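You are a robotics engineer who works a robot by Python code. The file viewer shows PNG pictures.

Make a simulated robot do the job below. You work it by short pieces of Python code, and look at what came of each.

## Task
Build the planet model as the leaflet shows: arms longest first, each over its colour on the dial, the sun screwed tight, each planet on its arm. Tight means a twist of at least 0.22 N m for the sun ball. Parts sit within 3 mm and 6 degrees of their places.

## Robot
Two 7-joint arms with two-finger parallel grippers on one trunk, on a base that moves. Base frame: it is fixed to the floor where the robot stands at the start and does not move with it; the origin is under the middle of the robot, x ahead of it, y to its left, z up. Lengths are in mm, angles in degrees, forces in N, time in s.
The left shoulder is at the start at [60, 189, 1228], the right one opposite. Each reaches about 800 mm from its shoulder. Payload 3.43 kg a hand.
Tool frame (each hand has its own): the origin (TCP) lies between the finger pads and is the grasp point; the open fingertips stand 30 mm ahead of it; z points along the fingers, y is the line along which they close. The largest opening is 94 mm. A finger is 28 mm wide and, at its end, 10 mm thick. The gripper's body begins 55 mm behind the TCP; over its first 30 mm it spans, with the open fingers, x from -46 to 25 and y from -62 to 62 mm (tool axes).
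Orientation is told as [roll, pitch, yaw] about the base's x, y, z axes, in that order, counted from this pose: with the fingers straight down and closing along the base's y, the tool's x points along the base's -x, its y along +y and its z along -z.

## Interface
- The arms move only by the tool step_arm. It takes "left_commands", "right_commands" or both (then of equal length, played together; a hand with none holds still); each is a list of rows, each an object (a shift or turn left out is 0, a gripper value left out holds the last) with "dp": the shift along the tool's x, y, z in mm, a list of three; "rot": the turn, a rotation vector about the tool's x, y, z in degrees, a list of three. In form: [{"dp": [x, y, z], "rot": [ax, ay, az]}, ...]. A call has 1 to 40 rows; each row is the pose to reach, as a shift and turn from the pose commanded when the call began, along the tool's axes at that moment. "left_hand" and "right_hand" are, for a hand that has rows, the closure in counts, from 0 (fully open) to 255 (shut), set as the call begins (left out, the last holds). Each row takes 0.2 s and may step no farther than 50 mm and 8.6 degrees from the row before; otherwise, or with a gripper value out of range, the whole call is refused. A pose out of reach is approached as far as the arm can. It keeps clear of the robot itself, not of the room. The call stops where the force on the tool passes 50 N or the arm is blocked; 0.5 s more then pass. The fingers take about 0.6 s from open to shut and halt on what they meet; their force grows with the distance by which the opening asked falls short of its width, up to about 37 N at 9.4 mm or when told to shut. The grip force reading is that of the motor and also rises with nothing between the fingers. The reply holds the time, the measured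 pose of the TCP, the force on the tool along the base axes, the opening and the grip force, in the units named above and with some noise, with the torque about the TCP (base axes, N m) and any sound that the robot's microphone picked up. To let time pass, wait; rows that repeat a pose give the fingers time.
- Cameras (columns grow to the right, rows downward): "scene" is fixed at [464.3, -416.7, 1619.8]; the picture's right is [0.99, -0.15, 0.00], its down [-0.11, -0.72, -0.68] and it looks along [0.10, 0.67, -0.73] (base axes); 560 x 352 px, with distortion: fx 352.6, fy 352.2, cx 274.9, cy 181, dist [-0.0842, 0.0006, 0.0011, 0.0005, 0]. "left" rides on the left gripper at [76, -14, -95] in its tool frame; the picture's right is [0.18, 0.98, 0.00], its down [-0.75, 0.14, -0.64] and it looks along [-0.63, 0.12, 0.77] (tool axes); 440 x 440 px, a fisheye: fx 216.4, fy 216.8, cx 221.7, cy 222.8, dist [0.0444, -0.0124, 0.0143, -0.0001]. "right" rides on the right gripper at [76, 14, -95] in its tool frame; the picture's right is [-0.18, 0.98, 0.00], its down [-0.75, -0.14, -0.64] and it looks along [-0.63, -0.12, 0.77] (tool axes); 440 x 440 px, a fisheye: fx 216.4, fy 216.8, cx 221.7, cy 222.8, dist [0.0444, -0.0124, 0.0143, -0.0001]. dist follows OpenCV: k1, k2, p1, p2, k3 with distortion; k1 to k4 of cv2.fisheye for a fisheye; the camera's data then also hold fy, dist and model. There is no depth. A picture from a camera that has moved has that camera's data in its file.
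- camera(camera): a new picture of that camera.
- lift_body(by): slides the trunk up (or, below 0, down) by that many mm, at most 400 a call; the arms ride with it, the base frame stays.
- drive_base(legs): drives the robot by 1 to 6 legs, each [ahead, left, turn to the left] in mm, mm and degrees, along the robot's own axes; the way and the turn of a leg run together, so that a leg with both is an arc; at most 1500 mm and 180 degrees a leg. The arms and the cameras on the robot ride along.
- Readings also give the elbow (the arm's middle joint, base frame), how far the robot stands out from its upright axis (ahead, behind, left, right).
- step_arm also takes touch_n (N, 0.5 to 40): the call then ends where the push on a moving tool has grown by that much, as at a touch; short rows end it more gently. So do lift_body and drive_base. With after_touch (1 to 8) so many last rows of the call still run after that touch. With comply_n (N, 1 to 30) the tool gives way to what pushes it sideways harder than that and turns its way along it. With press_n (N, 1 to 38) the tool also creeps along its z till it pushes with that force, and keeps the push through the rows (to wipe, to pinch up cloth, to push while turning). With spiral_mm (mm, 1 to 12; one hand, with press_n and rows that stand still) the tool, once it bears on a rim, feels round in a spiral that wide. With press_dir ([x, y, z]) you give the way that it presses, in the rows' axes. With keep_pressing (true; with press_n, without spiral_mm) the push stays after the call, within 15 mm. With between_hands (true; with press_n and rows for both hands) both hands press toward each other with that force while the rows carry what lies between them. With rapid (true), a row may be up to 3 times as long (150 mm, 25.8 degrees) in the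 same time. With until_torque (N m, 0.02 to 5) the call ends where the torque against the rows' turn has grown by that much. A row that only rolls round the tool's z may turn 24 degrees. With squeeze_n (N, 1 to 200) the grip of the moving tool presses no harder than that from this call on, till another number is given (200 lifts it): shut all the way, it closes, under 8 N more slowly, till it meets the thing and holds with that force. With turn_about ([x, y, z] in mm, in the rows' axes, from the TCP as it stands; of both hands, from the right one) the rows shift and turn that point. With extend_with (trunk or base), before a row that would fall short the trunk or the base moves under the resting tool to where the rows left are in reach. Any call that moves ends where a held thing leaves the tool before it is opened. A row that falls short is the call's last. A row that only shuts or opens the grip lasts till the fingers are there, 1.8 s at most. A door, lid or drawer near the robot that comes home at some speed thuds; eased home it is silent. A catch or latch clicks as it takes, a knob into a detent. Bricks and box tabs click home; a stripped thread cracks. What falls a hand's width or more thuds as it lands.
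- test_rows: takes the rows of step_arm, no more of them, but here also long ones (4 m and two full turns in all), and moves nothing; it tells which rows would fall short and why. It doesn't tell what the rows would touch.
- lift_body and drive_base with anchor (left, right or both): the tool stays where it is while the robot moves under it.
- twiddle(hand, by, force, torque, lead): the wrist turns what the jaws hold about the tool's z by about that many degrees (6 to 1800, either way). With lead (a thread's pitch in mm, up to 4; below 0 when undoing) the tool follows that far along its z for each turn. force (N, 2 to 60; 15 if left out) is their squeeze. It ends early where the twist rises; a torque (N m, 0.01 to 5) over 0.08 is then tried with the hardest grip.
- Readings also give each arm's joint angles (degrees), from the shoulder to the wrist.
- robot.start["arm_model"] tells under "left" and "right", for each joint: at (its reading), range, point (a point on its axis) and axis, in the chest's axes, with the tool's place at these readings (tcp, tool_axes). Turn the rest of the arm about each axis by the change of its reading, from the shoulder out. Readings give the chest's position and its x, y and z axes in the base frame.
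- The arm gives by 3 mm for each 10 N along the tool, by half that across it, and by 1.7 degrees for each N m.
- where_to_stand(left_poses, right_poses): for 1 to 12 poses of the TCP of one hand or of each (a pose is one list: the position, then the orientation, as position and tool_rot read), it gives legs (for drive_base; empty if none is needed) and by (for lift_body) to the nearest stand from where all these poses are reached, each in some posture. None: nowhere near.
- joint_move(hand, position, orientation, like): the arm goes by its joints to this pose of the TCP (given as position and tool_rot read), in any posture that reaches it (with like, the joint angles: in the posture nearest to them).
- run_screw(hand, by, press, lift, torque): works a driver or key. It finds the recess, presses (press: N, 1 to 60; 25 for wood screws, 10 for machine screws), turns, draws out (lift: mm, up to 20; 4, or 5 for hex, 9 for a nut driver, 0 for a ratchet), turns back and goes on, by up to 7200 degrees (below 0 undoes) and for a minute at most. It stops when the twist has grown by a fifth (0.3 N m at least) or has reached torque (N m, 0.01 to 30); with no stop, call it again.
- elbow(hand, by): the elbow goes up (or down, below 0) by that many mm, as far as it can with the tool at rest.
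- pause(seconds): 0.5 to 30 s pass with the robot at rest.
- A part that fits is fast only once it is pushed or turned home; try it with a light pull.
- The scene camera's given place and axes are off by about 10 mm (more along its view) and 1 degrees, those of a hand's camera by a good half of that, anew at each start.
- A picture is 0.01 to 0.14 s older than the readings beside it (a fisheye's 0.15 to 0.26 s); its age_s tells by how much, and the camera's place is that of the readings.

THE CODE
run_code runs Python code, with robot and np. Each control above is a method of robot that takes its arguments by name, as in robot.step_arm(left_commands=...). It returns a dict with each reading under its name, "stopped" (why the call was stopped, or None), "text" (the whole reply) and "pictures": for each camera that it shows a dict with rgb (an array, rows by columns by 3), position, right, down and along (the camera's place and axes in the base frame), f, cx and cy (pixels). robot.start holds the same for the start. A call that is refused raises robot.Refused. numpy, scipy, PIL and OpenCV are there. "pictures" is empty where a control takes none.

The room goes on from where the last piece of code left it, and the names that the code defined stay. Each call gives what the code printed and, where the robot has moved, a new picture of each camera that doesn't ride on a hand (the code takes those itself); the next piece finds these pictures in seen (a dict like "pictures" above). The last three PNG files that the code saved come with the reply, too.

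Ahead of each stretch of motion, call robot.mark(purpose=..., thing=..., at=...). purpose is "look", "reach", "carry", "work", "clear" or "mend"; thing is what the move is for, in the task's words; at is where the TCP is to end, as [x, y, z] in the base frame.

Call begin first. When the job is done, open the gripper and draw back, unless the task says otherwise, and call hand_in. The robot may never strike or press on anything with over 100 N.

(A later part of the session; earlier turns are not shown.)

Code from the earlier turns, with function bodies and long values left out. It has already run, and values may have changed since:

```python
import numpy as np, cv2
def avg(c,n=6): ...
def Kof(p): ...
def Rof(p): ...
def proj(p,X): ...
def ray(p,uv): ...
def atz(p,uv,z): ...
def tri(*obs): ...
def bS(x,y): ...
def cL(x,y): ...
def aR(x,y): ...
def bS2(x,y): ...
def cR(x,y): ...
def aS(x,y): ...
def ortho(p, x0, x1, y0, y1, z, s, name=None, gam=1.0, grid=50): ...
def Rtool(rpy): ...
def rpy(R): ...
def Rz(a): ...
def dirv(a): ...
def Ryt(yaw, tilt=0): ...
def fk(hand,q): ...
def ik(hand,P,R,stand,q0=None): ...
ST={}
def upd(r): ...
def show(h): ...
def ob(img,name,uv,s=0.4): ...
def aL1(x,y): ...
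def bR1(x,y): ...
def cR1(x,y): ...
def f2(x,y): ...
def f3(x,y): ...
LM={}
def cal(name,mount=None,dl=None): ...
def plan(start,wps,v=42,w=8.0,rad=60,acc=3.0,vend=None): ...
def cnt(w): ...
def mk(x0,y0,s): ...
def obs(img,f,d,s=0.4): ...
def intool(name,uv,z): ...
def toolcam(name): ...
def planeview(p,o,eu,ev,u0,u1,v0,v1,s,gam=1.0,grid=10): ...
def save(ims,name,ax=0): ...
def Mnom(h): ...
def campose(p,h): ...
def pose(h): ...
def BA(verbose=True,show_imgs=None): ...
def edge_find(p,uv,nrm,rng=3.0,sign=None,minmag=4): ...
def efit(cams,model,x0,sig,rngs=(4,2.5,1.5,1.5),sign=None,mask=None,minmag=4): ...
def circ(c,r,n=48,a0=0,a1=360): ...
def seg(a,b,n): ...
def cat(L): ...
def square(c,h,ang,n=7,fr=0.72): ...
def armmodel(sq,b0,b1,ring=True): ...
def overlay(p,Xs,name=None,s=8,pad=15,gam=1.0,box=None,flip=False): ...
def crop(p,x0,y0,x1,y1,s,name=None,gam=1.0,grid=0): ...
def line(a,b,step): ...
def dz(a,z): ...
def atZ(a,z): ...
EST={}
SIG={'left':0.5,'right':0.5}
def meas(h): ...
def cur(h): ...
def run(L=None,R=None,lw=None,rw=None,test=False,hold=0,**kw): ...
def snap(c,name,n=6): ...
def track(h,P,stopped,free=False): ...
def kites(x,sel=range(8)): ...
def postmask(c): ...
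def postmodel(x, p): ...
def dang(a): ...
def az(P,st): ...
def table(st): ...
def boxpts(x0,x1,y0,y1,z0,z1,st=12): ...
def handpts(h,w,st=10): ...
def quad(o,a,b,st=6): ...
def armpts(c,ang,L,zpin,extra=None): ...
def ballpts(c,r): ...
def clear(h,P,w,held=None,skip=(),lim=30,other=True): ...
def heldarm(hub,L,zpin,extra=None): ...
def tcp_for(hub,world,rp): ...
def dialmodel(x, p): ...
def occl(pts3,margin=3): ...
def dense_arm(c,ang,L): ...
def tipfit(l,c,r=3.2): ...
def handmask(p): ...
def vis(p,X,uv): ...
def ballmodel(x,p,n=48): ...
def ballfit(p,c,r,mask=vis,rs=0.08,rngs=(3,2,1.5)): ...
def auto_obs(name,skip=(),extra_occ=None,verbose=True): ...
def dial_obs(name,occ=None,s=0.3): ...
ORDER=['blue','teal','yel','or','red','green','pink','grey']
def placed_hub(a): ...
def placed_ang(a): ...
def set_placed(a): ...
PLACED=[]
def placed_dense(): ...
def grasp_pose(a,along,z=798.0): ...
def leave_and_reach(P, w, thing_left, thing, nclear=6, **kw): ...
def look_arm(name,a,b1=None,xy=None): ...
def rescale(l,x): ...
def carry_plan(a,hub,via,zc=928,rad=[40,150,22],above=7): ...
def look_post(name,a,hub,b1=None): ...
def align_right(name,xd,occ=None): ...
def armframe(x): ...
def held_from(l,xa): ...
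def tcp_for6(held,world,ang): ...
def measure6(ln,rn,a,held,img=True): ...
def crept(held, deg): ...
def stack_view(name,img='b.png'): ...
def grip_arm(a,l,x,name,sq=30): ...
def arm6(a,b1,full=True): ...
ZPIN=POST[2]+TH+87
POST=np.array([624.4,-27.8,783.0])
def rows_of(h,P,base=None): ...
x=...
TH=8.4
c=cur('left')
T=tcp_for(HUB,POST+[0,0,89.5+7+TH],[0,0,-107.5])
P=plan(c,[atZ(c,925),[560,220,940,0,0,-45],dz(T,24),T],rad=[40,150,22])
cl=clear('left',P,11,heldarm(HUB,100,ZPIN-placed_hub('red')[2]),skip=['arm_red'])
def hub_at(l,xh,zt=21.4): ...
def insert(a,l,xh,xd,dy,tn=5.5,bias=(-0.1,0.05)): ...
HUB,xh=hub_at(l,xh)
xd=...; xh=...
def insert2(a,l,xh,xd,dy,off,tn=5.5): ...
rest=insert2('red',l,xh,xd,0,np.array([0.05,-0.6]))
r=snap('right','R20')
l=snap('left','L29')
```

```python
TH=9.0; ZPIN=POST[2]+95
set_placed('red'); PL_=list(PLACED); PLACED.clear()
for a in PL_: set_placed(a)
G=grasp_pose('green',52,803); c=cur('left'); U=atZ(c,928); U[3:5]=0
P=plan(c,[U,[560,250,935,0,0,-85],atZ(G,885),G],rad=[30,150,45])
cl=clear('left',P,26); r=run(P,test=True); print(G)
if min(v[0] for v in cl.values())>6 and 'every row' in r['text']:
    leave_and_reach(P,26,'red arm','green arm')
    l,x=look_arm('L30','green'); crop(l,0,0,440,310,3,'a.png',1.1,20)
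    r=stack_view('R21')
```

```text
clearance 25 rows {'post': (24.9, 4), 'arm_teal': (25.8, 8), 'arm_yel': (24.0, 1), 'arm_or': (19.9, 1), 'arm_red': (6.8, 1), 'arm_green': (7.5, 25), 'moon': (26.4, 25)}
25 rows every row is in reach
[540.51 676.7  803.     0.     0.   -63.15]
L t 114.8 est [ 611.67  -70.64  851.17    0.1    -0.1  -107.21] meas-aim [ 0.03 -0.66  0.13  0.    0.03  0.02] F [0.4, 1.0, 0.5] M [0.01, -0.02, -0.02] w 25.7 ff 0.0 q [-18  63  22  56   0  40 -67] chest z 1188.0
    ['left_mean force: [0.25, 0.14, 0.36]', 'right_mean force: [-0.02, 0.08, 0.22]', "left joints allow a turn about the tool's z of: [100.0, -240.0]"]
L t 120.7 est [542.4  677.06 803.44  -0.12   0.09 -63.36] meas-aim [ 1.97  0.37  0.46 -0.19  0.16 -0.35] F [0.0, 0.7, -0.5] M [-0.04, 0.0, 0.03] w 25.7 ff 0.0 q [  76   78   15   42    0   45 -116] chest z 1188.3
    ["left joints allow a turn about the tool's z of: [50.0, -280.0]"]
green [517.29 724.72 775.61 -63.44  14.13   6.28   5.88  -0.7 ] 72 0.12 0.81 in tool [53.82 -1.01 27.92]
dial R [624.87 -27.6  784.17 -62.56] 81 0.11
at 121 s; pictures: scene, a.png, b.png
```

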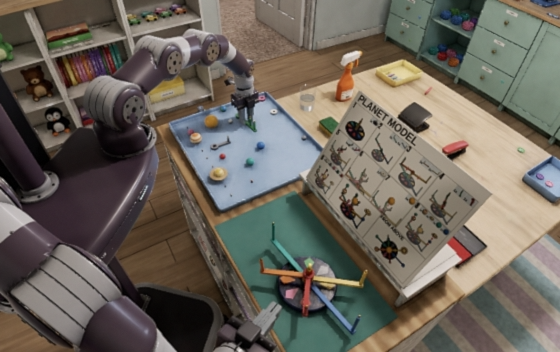

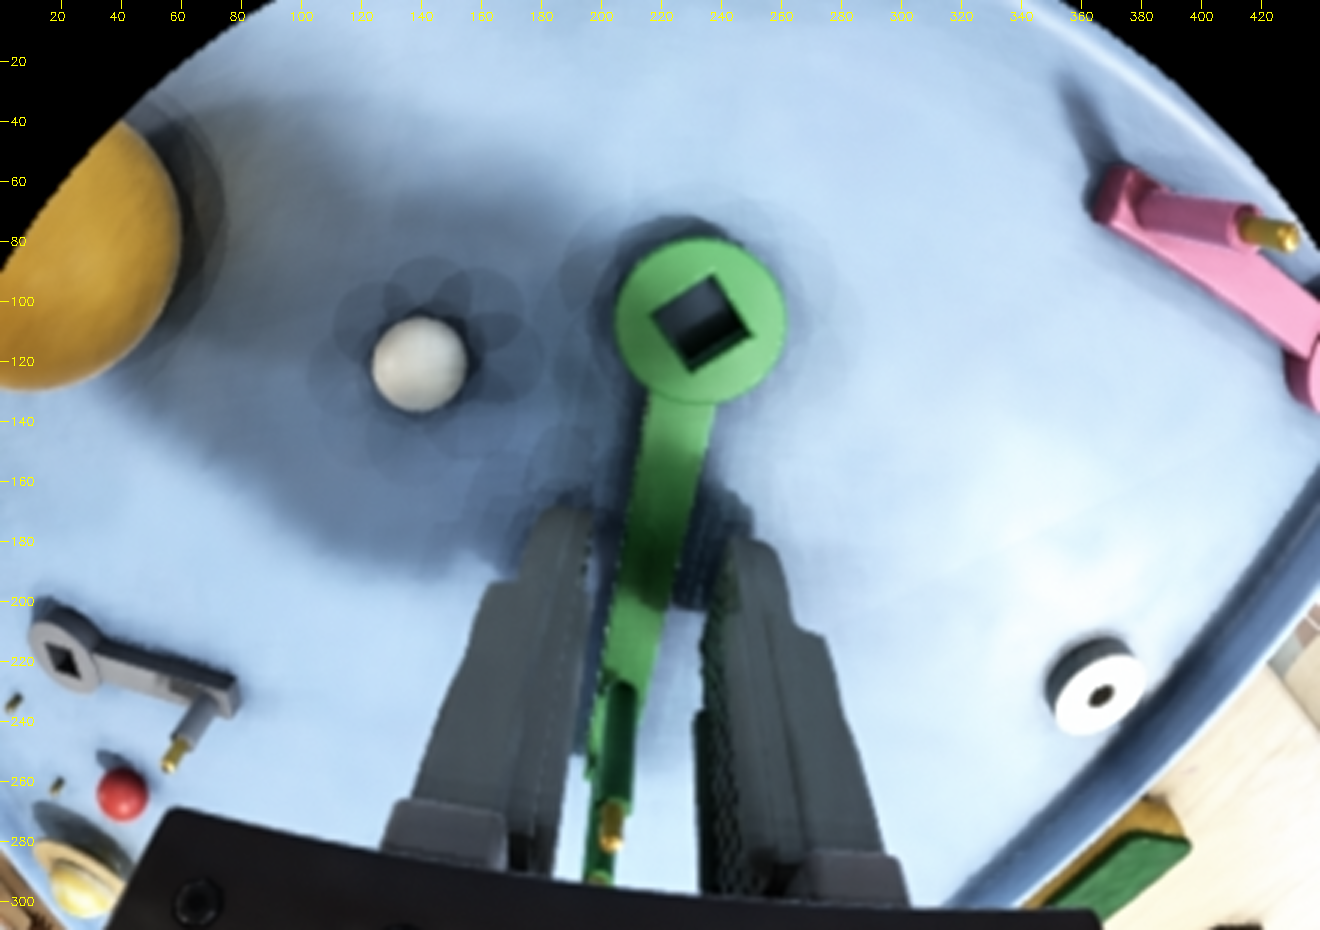

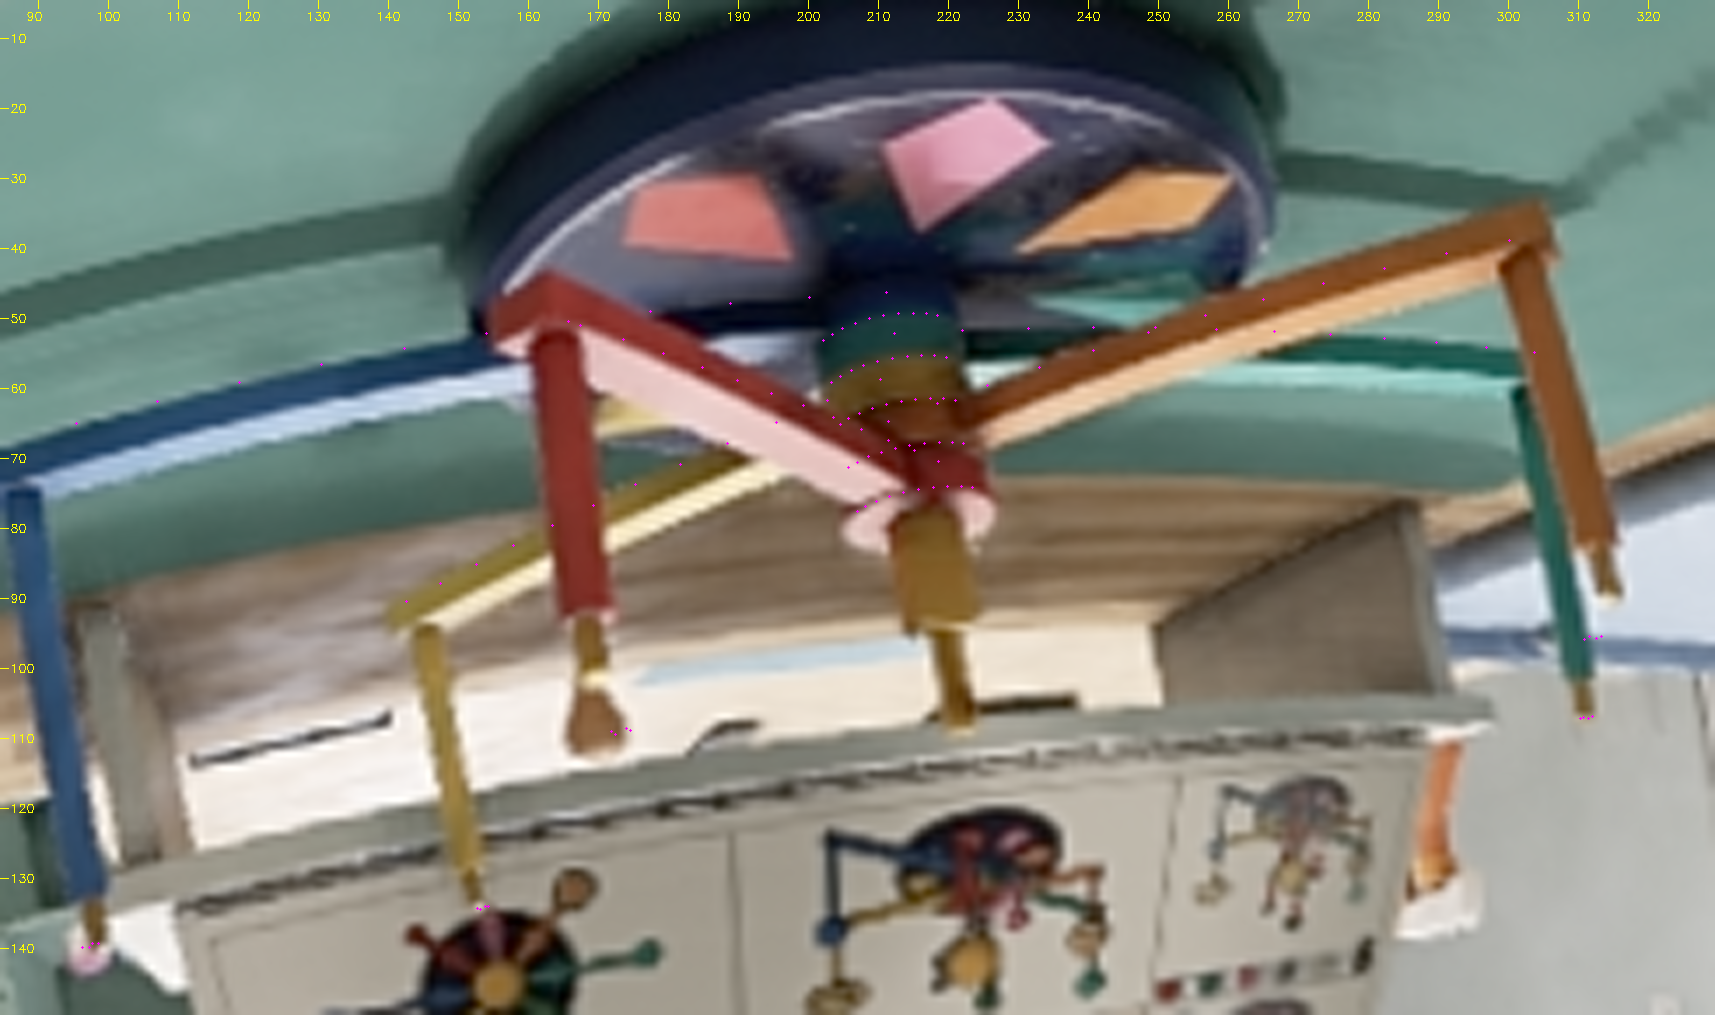

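```python
l,HUB=grip_arm('green',l,x,'L31')
POST=np.array([624.9,-27.6,783.2])
o=np.array([73,-10,-85.]); HUB=o+(HUB-o)*(21-o[2])/(HUB[2]-o[2])
c=cur('left'); T=tcp_for(HUB,POST+[0,0,89.5+6+TH],[0,0,72.5])
P=plan(c,[atZ(c,915),[520,300,945,0,0,10],dz(T,26),T],rad=[40,150,22])
cl=clear('left',P,11,heldarm(HUB,84,ZPIN-placed_hub('green')[2],111),skip=['arm_green']); r=run(P,test=True)
if min(v[0] for v in cl.values())>8 and 'every row' in r['text'] and 9<ST['left_width']<12:
    robot.mark(purpose='carry',thing='green arm',at=[float(P[-1][0]),float(P[-1][1]),858])
    run(P)
    l,xh,xd,dy=look_post('L32','green',HUB)
    r=snap('right','R22'); crop(r,130,10,370,220,5,'c.png',0.7,10)
```

```text
scaled hub in tool [53.87 -1.04 27.62]
corr [-1.05 -0.52  0.    0.12 -0.09 -0.08] expected touch 796.78784791532
L t 122.5 est [540.94 676.56 795.91  -0.07   0.05 -63.46] meas-aim [-0.81  0.04  3.12 -0.18  0.12 -0.04] F [-1.1, 0.4, 0.8] M [-0.01, 0.04, 0.03] w 25.6 ff 0.0 q [  76   79   15   41    0   44 -117] chest z 1188.3
    ["left joints allow a turn about the tool's z of: [50.0, -280.0]", "stopped in row 6 (left hand): the force on the tool changed by as much as was asked; the commanded pose now lies on the row's line, as far along as the tool got"]
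L t 123.3 est [541.01 676.56 795.99  -0.06   0.02 -63.47] meas-aim [ 0.21  0.    0.24  0.03 -0.08 -0.06] F [0.8, 0.4, 0.4] M [-0.03, -0.03, 0.0] w 11.4 ff 25.3 q [  76   79   15   42    0   44 -117] chest z 1188.3
    ['left_mean force: [-0.37, -0.16, 0.83]', 'right_mean force: [-0.1, -0.06, 0.1]', "left joints allow a turn about the tool's z of: [50.0, -280.0]"]
[516.83 725.52 774.39 -64.02  14.46   6.27   5.85  -0.7 ] 0.29 0.74 hub in tool [54.6   0.26 21.62] scaled [54.93  0.06 19.69] yaw off -0.5475465679829767
clearance 23 rows {'post': (12.3, 23)}
23 rows every row is in reach
L t 128.9 est [642.47  24.5  908.55  -0.09   0.06  72.46] meas-aim [ 0.97 -0.02 -0.15 -0.16  0.09 -0.07] F [0.0, 0.9, -0.3] M [-0.01, -0.01, -0.01] w 11.3 ff 25.4 q [ -6  47  26  68   0  38 101] chest z 1188.3
    ["left joints allow a turn about the tool's z of: [270.0, -70.0]"]
hub [626.03 -27.52 887.61  72.18  14.47   6.27   5.83  -0.7 ] 0.14 0.93 in tool [54.54  0.03 21.  ]
dial [624.23 -28.28 783.48 -62.46] 86 0.1 0.98
offset [-1.8  -0.75] yaw 0.36 hub top over dial 104.12
at 129 s; pictures: scene, a.png, b.png, c.png
```

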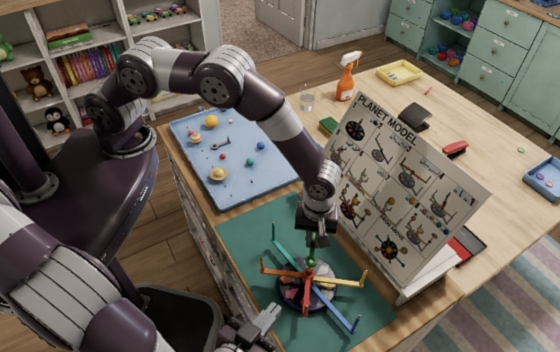

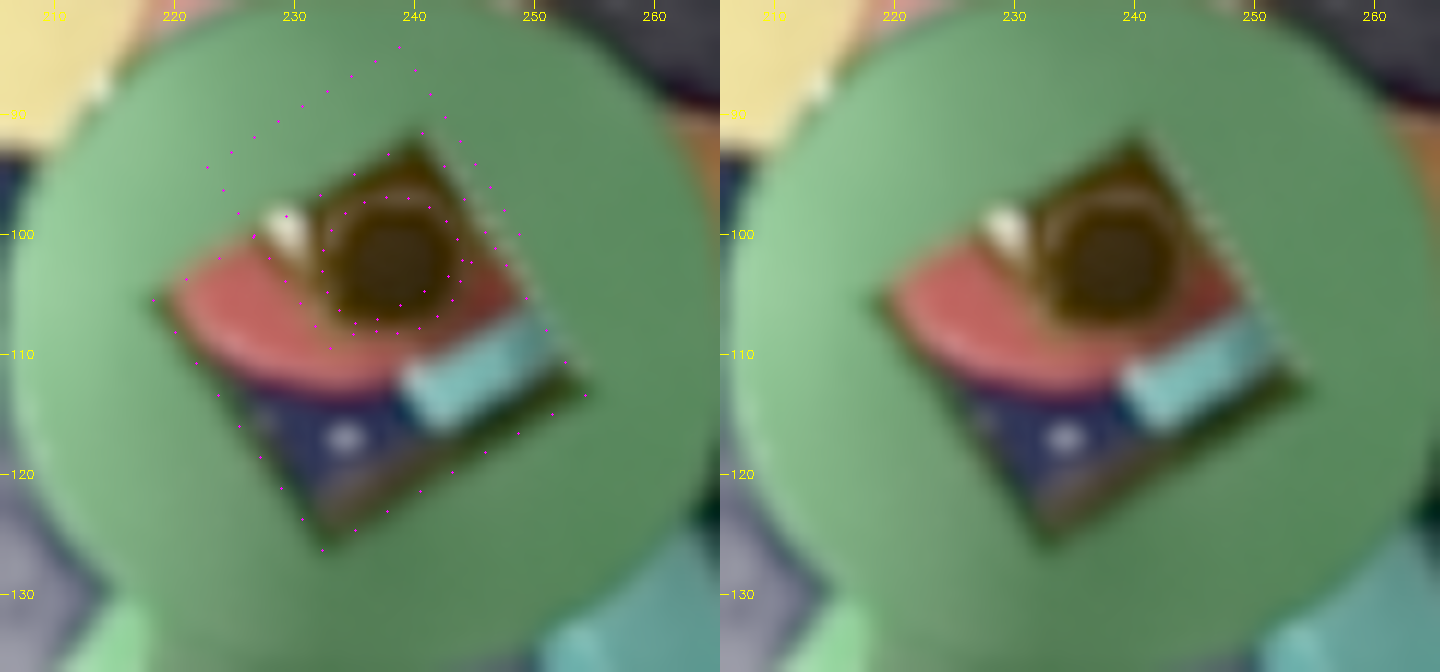

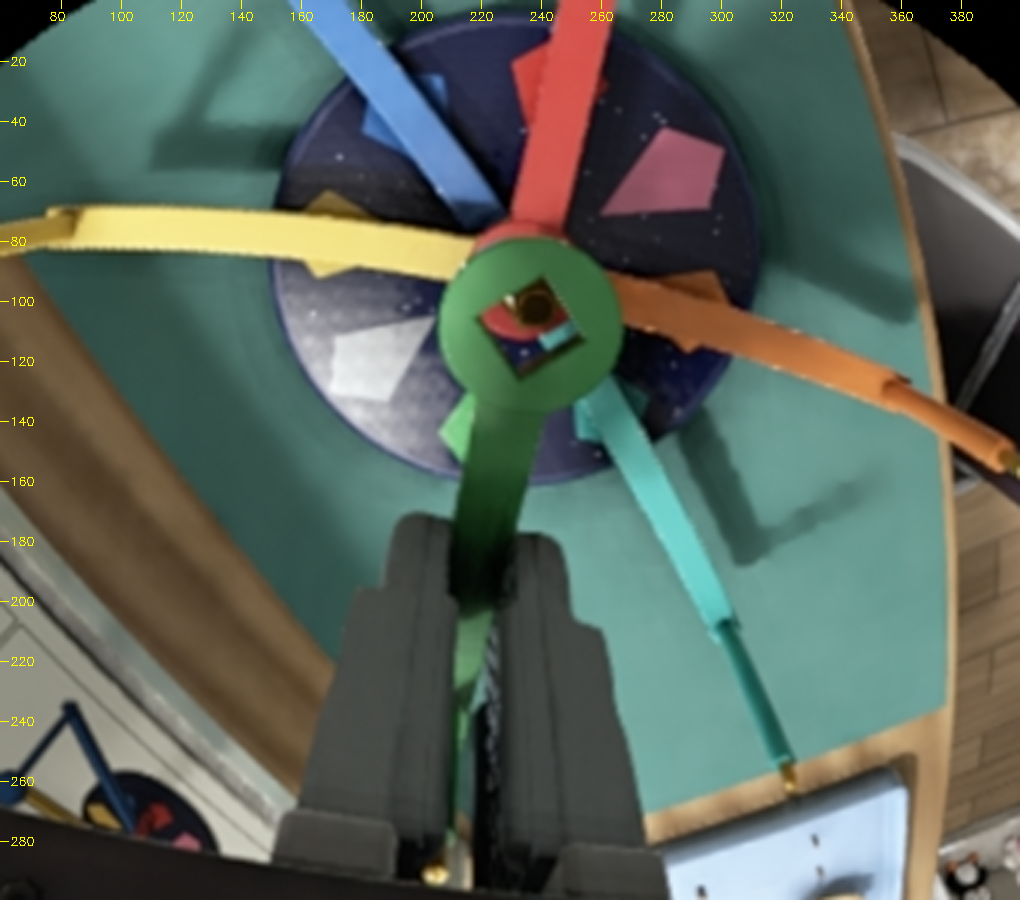

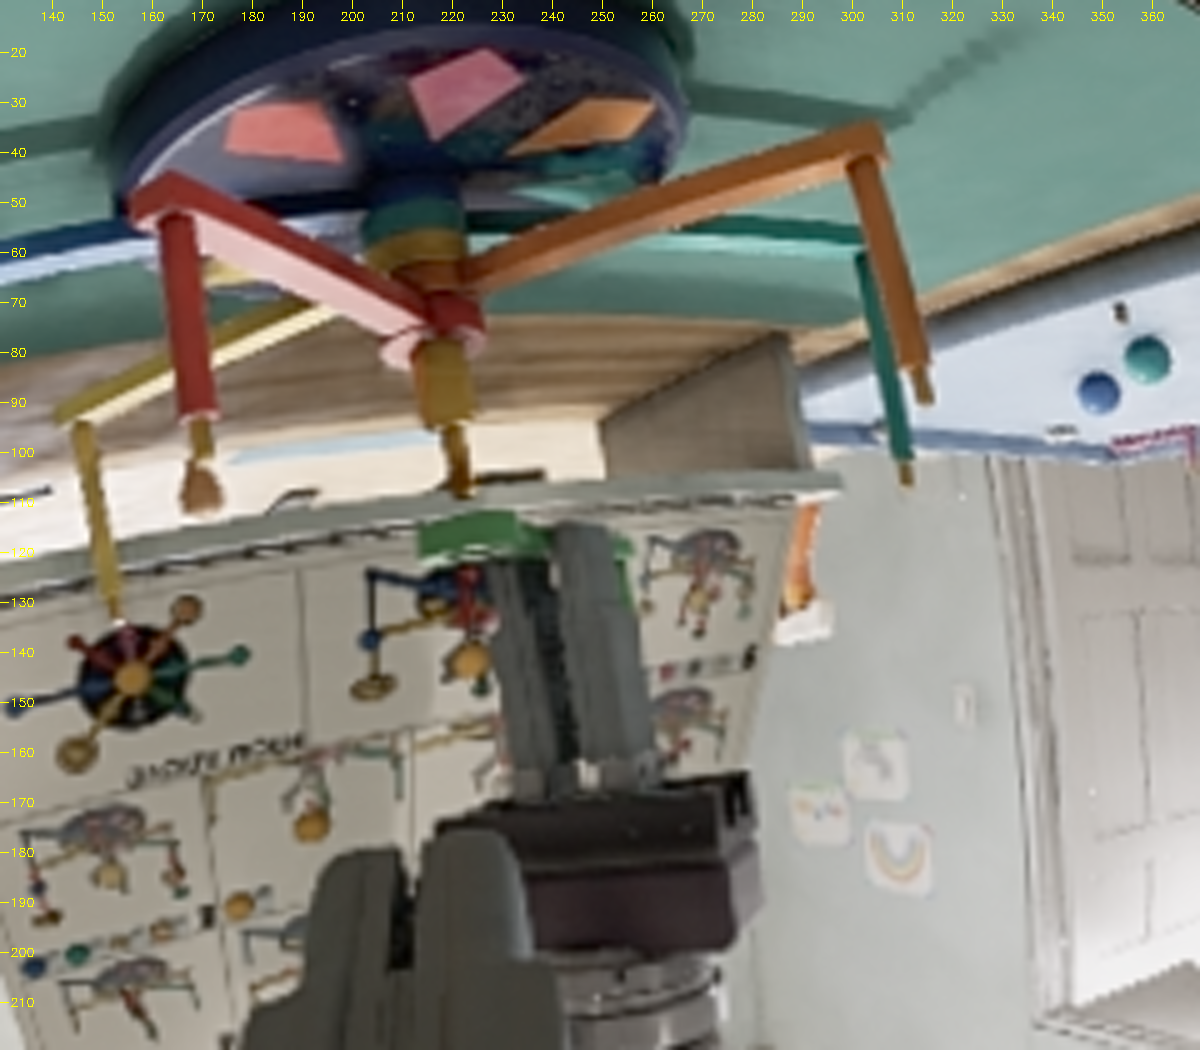

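```python
def thread_on(a,l,xh,xd,name,hub,top=81.0):
    c=cur('left'); A=c.copy(); A[:2]+=xd[:2]-xh[:2]+[0,-0.3]; B=dz(A,-(xh[2]-xd[2]-top))
    run(plan(c,[dz(A,-3),B],v=12,rad=3,acc=1.5))
    l,xh,xd,dy=look_post(name,a,hub); xt=tipfit(l,xd[:3]+[0,0,89.5]); ot=xt[0][:2]-xh[:2]; od=xd[:2]-xh[:2]; print('tip',xt,ot)
    off=od if (xt[2]<0.75 or np.linalg.norm(ot-od)>0.8) else 0.6*od+0.4*ot
    return l,xh,xd,off
def insert2(a,l,xh,xd,dy,off,tn=5.5):
    hub=l['Rt'].T@(xh[:3]-l['tcp']); c=cur('left')
    A=c.copy(); A[:2]+=off; k=ORDER.index(a); drop=xh[2]-xd[2]-9*(k+1); print('corr',A-c,'drop',drop)
    P=[dz(A,-0.2),dz(A,-1.2),dz(A,-3),dz(A,-5.5)]; P=[p for p in P if c[2]-p[2]<drop+2]; P+=line(P[-1],dz(A,-drop-3),4.5)
    run(P,touch_n=tn); d=c[2]-EST['left'][2]; print('went down',d,'of',drop); return drop-d
l,xh,xd,off=thread_on('green',l,xh,xd,'L33',HUB); print(off)
if np.linalg.norm(off)<1.6:
    rest=insert2('green',l,xh,xd,0,off)
r=snap('right','R23'); crop(r,150,10,340,160,7,'c.png',0.7,10);
```

```text
L t 130.0 est [640.78  23.27 885.4   -0.09   0.05  72.46] meas-aim [ 0.22 -0.36 -0.06  0.02 -0.01 -0.01] F [-0.1, -0.2, -0.6] M [0.01, -0.02, 0.0] w 11.3 ff 24.2 q [ -7  50  27  66   0  36 101] chest z 1188.3
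    ["left joints allow a turn about the tool's z of: [270.0, -70.0]"]
hub [624.36 -28.71 864.45  72.2   14.51   6.29   5.82  -0.7 ] 0.18 0.93 in tool [54.49  0.02 21.  ]
dial [624.4  -29.61 782.04 -62.51] 95 0.13 0.95
offset [ 0.04 -0.9 ] yaw 0.28 hub top over dial 82.41
tip (array([624.22, -30.41, 871.54,   3.93]), 0.33, 0.7) [-0.14 -1.7 ]
[ 0.04 -0.9 ]
corr [ 0.04 -0.9   0.    0.    0.    0.  ] drop 28.411401203641162
L t 132.3 est [641.14  22.42 855.25  -0.14   0.11  72.42] meas-aim [ 0.9   0.16  3.49 -0.18  0.21 -0.13] F [0.1, 0.4, 3.3] M [-0.13, 0.08, -0.03] w 11.3 ff 24.3 q [ -6  55  27  64   0  34 101] chest z 1188.4
    ["left joints allow a turn about the tool's z of: [270.0, -70.0]"]
went down 30.150428920323748 of 28.411401203641162
at 132 s; pictures: scene, a.png, b.png, c.png
```

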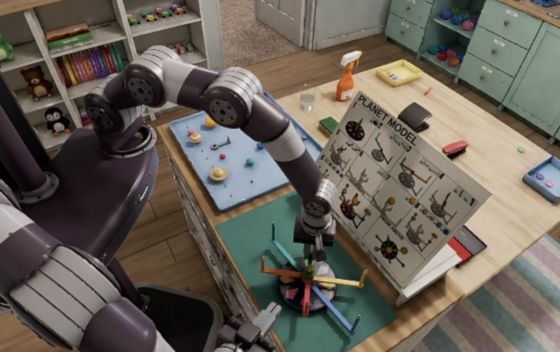

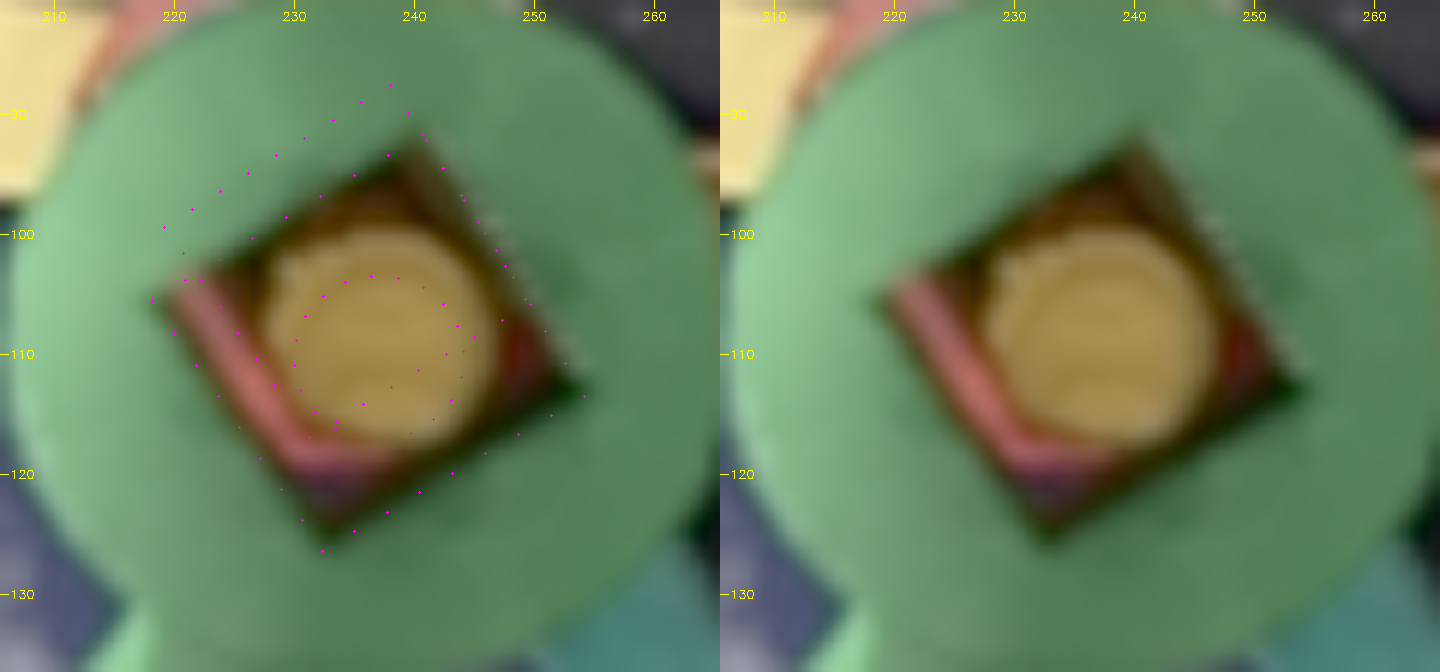

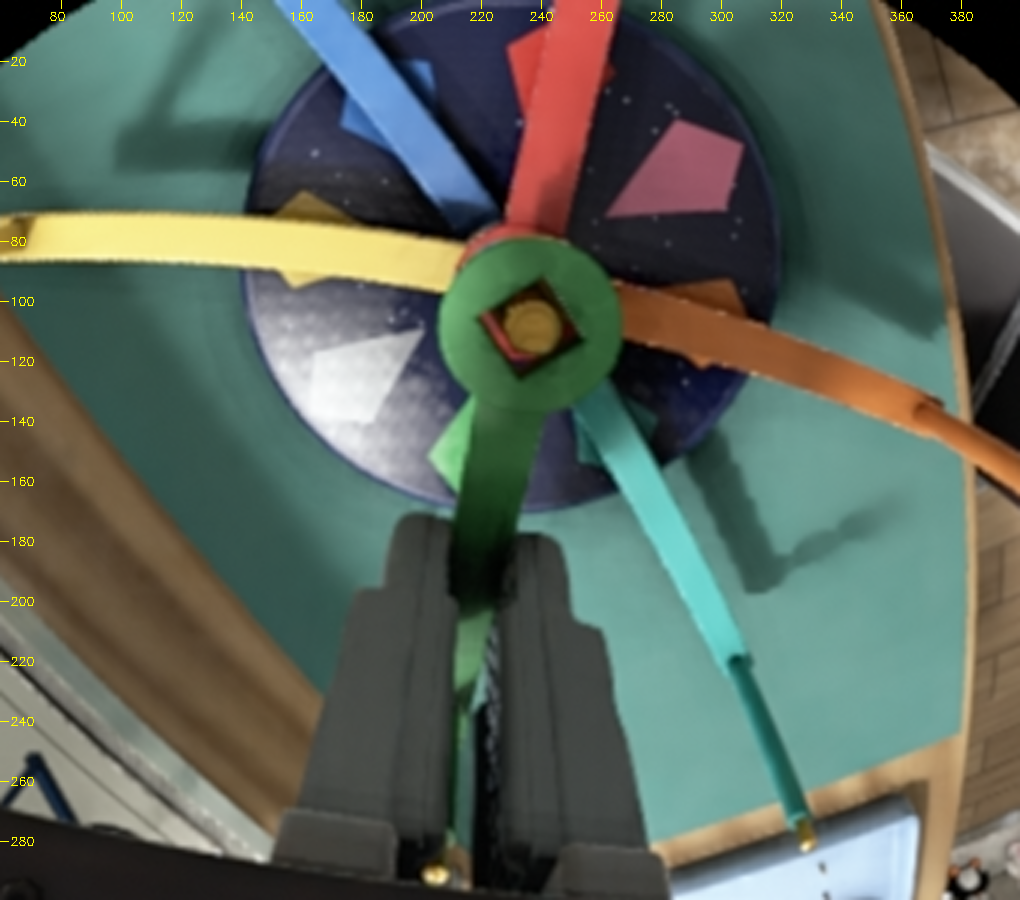

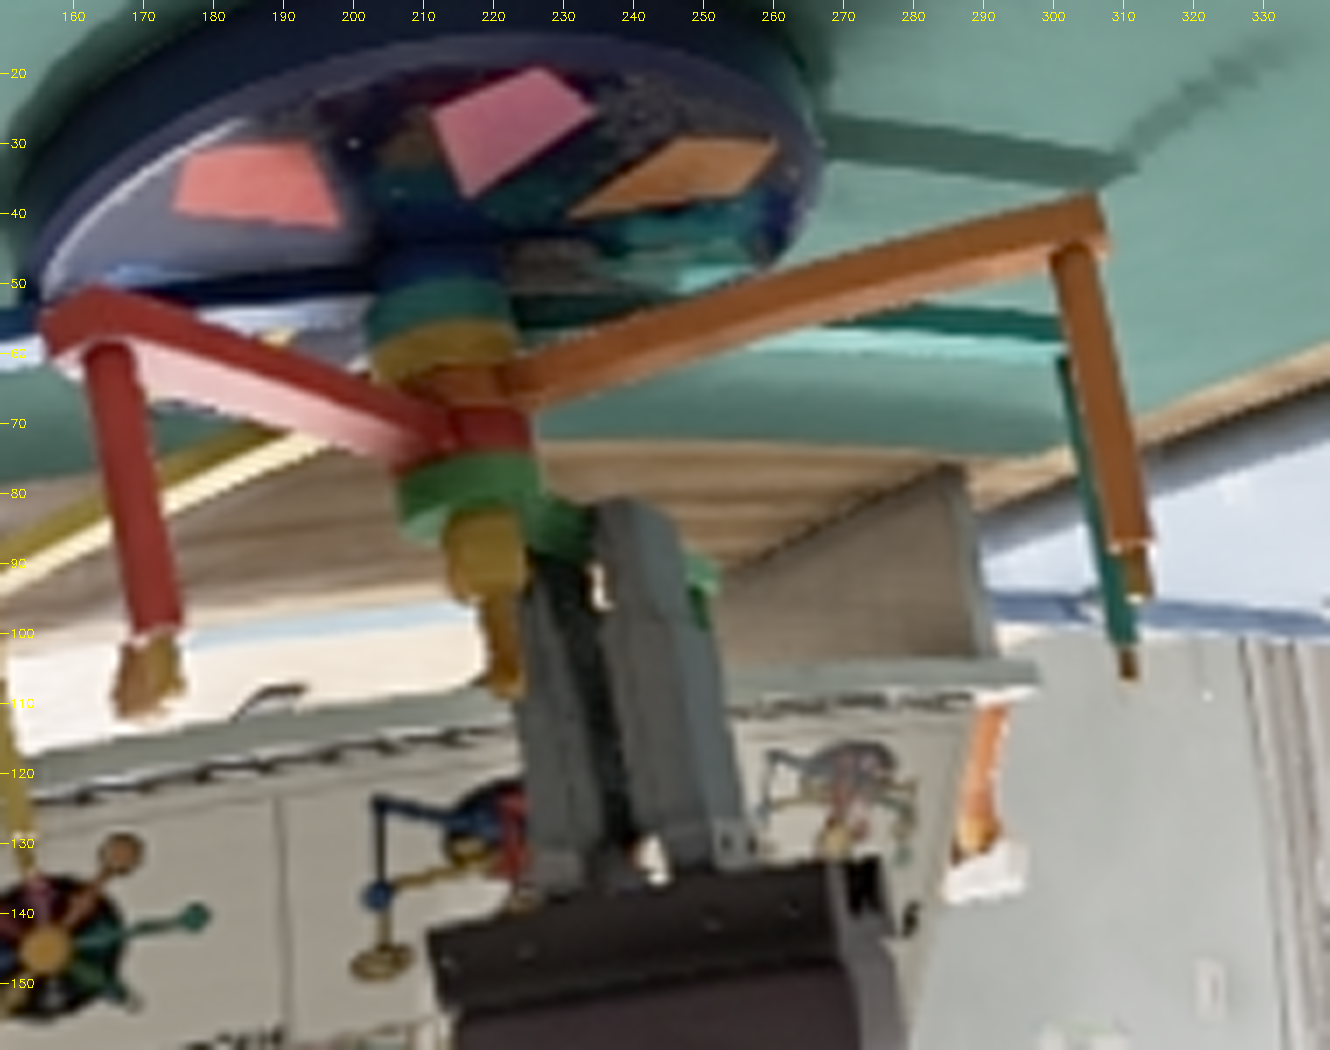

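```python
set_placed('green')
l1=cal('L1'); s0=cal('S0'); l0=cal('L0'); l30=cal('L30')
ims=[ortho(p,500,700,700,880,z,3.3,None,1.2,20) for z in(766.5,779) for p in(l1,s0,l30)]
save([np.concatenate(ims[:3],1),np.concatenate(ims[3:],1)],'a.png')
for xy in[(787,283),(766,365),(812,242),(795,322),(822,365),(678,208),(555,212)]: P_=atz(l0,f2(*xy),0); print(P_,P_@dirv(21.3),P_@dirv(111.3))
print(LM['pinkhub'],dang('pink'),ST['robot x, y, heading'])
```

```text
[ 176.02 1661.94    0.  ] 767.7006736480657 1484.4702251692527
[ 473.03 1766.2     0.  ] 1082.293155769186 1473.7204661138057
[  15.87 1682.4     0.  ] 625.9202260636271 1561.71193686713
[ 284.72 1786.29    0.  ] 914.1422372357954 1560.841205198234
[ 388.99 2048.76    0.  ] 1106.6365024577804 1767.5145873317115
[ 109.93 1168.66    0.  ] 526.9359880163216 1048.894987756491
[232.14 834.21   0.  ] 519.312612162014 692.8955570218228
[624.39 825.92 775.62] -154.79837479862917 [96.6, 104.8, -22.6]
at 132 s; pictures: a.png
```

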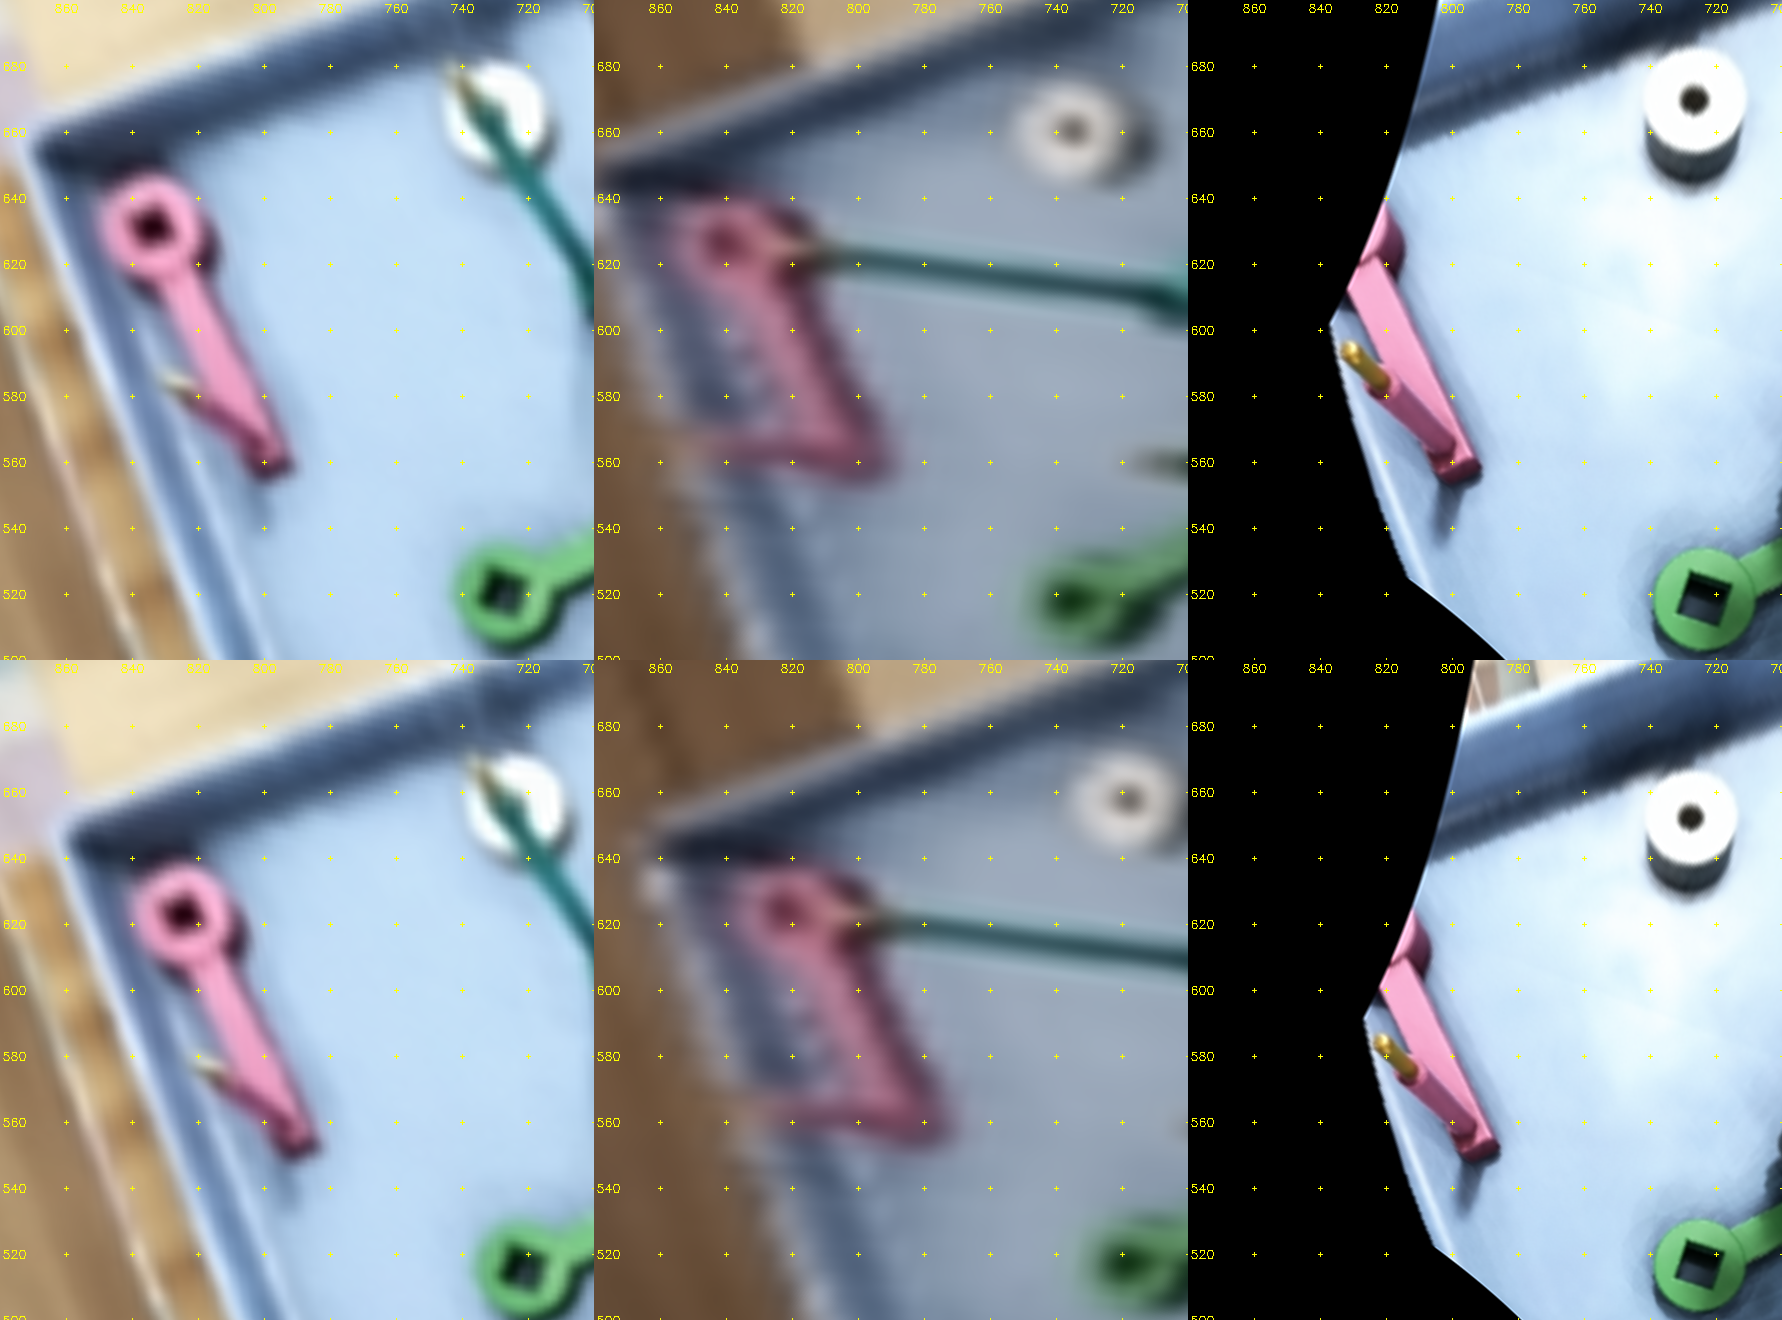

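```python
pa=dang('pink')+180; g=LM['pinkhub']-34*dirv(pa); shift=300*dirv(111.3)
c=cur('left'); U=atZ(c,928); U[3:5]=0; Gp=np.r_[g[:2]-shift[:2],880,0,0,pa]
P=plan(c,[U,[600,300,935,0,0,45],Gp],rad=[30,150])
cl=clear('left',P,21); r=run(P,test=True); print(Gp)
if min(v[0] for v in cl.values())>4 and 'every row' in r['text']:
    leave_and_reach(P,21,'green arm','pink arm')
    l=snap('left','L34'); r=stack_view('R24')
    robot.mark(purpose='reach',thing='pink arm',at=[float(g[0]),float(g[1]),797])
    leg=Rz(22.55)@shift; r=upd(robot.drive_base(legs=[[float(leg[0]),float(leg[1]),0]])); print(r['stopped'],r['robot x, y, heading'],r['time'])
    for h in('left','right'): EST[h]=meas(h); SIG[h]=0.7
    print(EST); l=snap('left','L35'); crop(l,0,0,440,310,3,'a.png',1.1,20)
```

```text
clearance 18 rows {'arm_or': (27.8, 1), 'arm_red': (26.1, 1), 'arm_green': (4.5, 1)}
18 rows every row is in reach
[702.6  531.93 880.     0.     0.    25.2 ]
L t 132.9 est [641.12  22.51 855.24  -0.11   0.03  72.53] meas-aim [-0.1   0.32 -0.06  0.11 -0.27  0.38] F [-0.2, 0.7, 0.2] M [-0.01, -0.01, 0.01] w 21.0 ff 0.0 q [ -7  55  27  64   0  34 102] chest z 1188.3
    ['left_mean force: [0.25, 0.36, 1.15]', 'right_mean force: [-0.33, 0.03, -0.32]', "left joints allow a turn about the tool's z of: [270.0, -70.0]"]
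L t 137.5 est [701.4  532.31 880.53   0.08  -0.09  25.34] meas-aim [-1.3   0.4   0.57  0.14 -0.15  0.23] F [-0.4, 0.3, 0.2] M [0.03, 0.0, 0.01] w 21.0 ff 0.1 q [53 71 13 43  0 53 -5] chest z 1187.7
    ["left joints allow a turn about the tool's z of: [160.0, -170.0]"]
dial R [624.75 -27.72 784.27 -62.6 ] 82 0.1
None [-13.0, 382.3, -22.6] 140.0
{'left': array([591.43, 808.35, 879.37,  -0.  ,  -0.04,  25.27]), 'right': array([387.71, 100.71, 963.85,   0.07, -69.88,  47.59])}
at 140 s; pictures: scene, b.png, a.png
```

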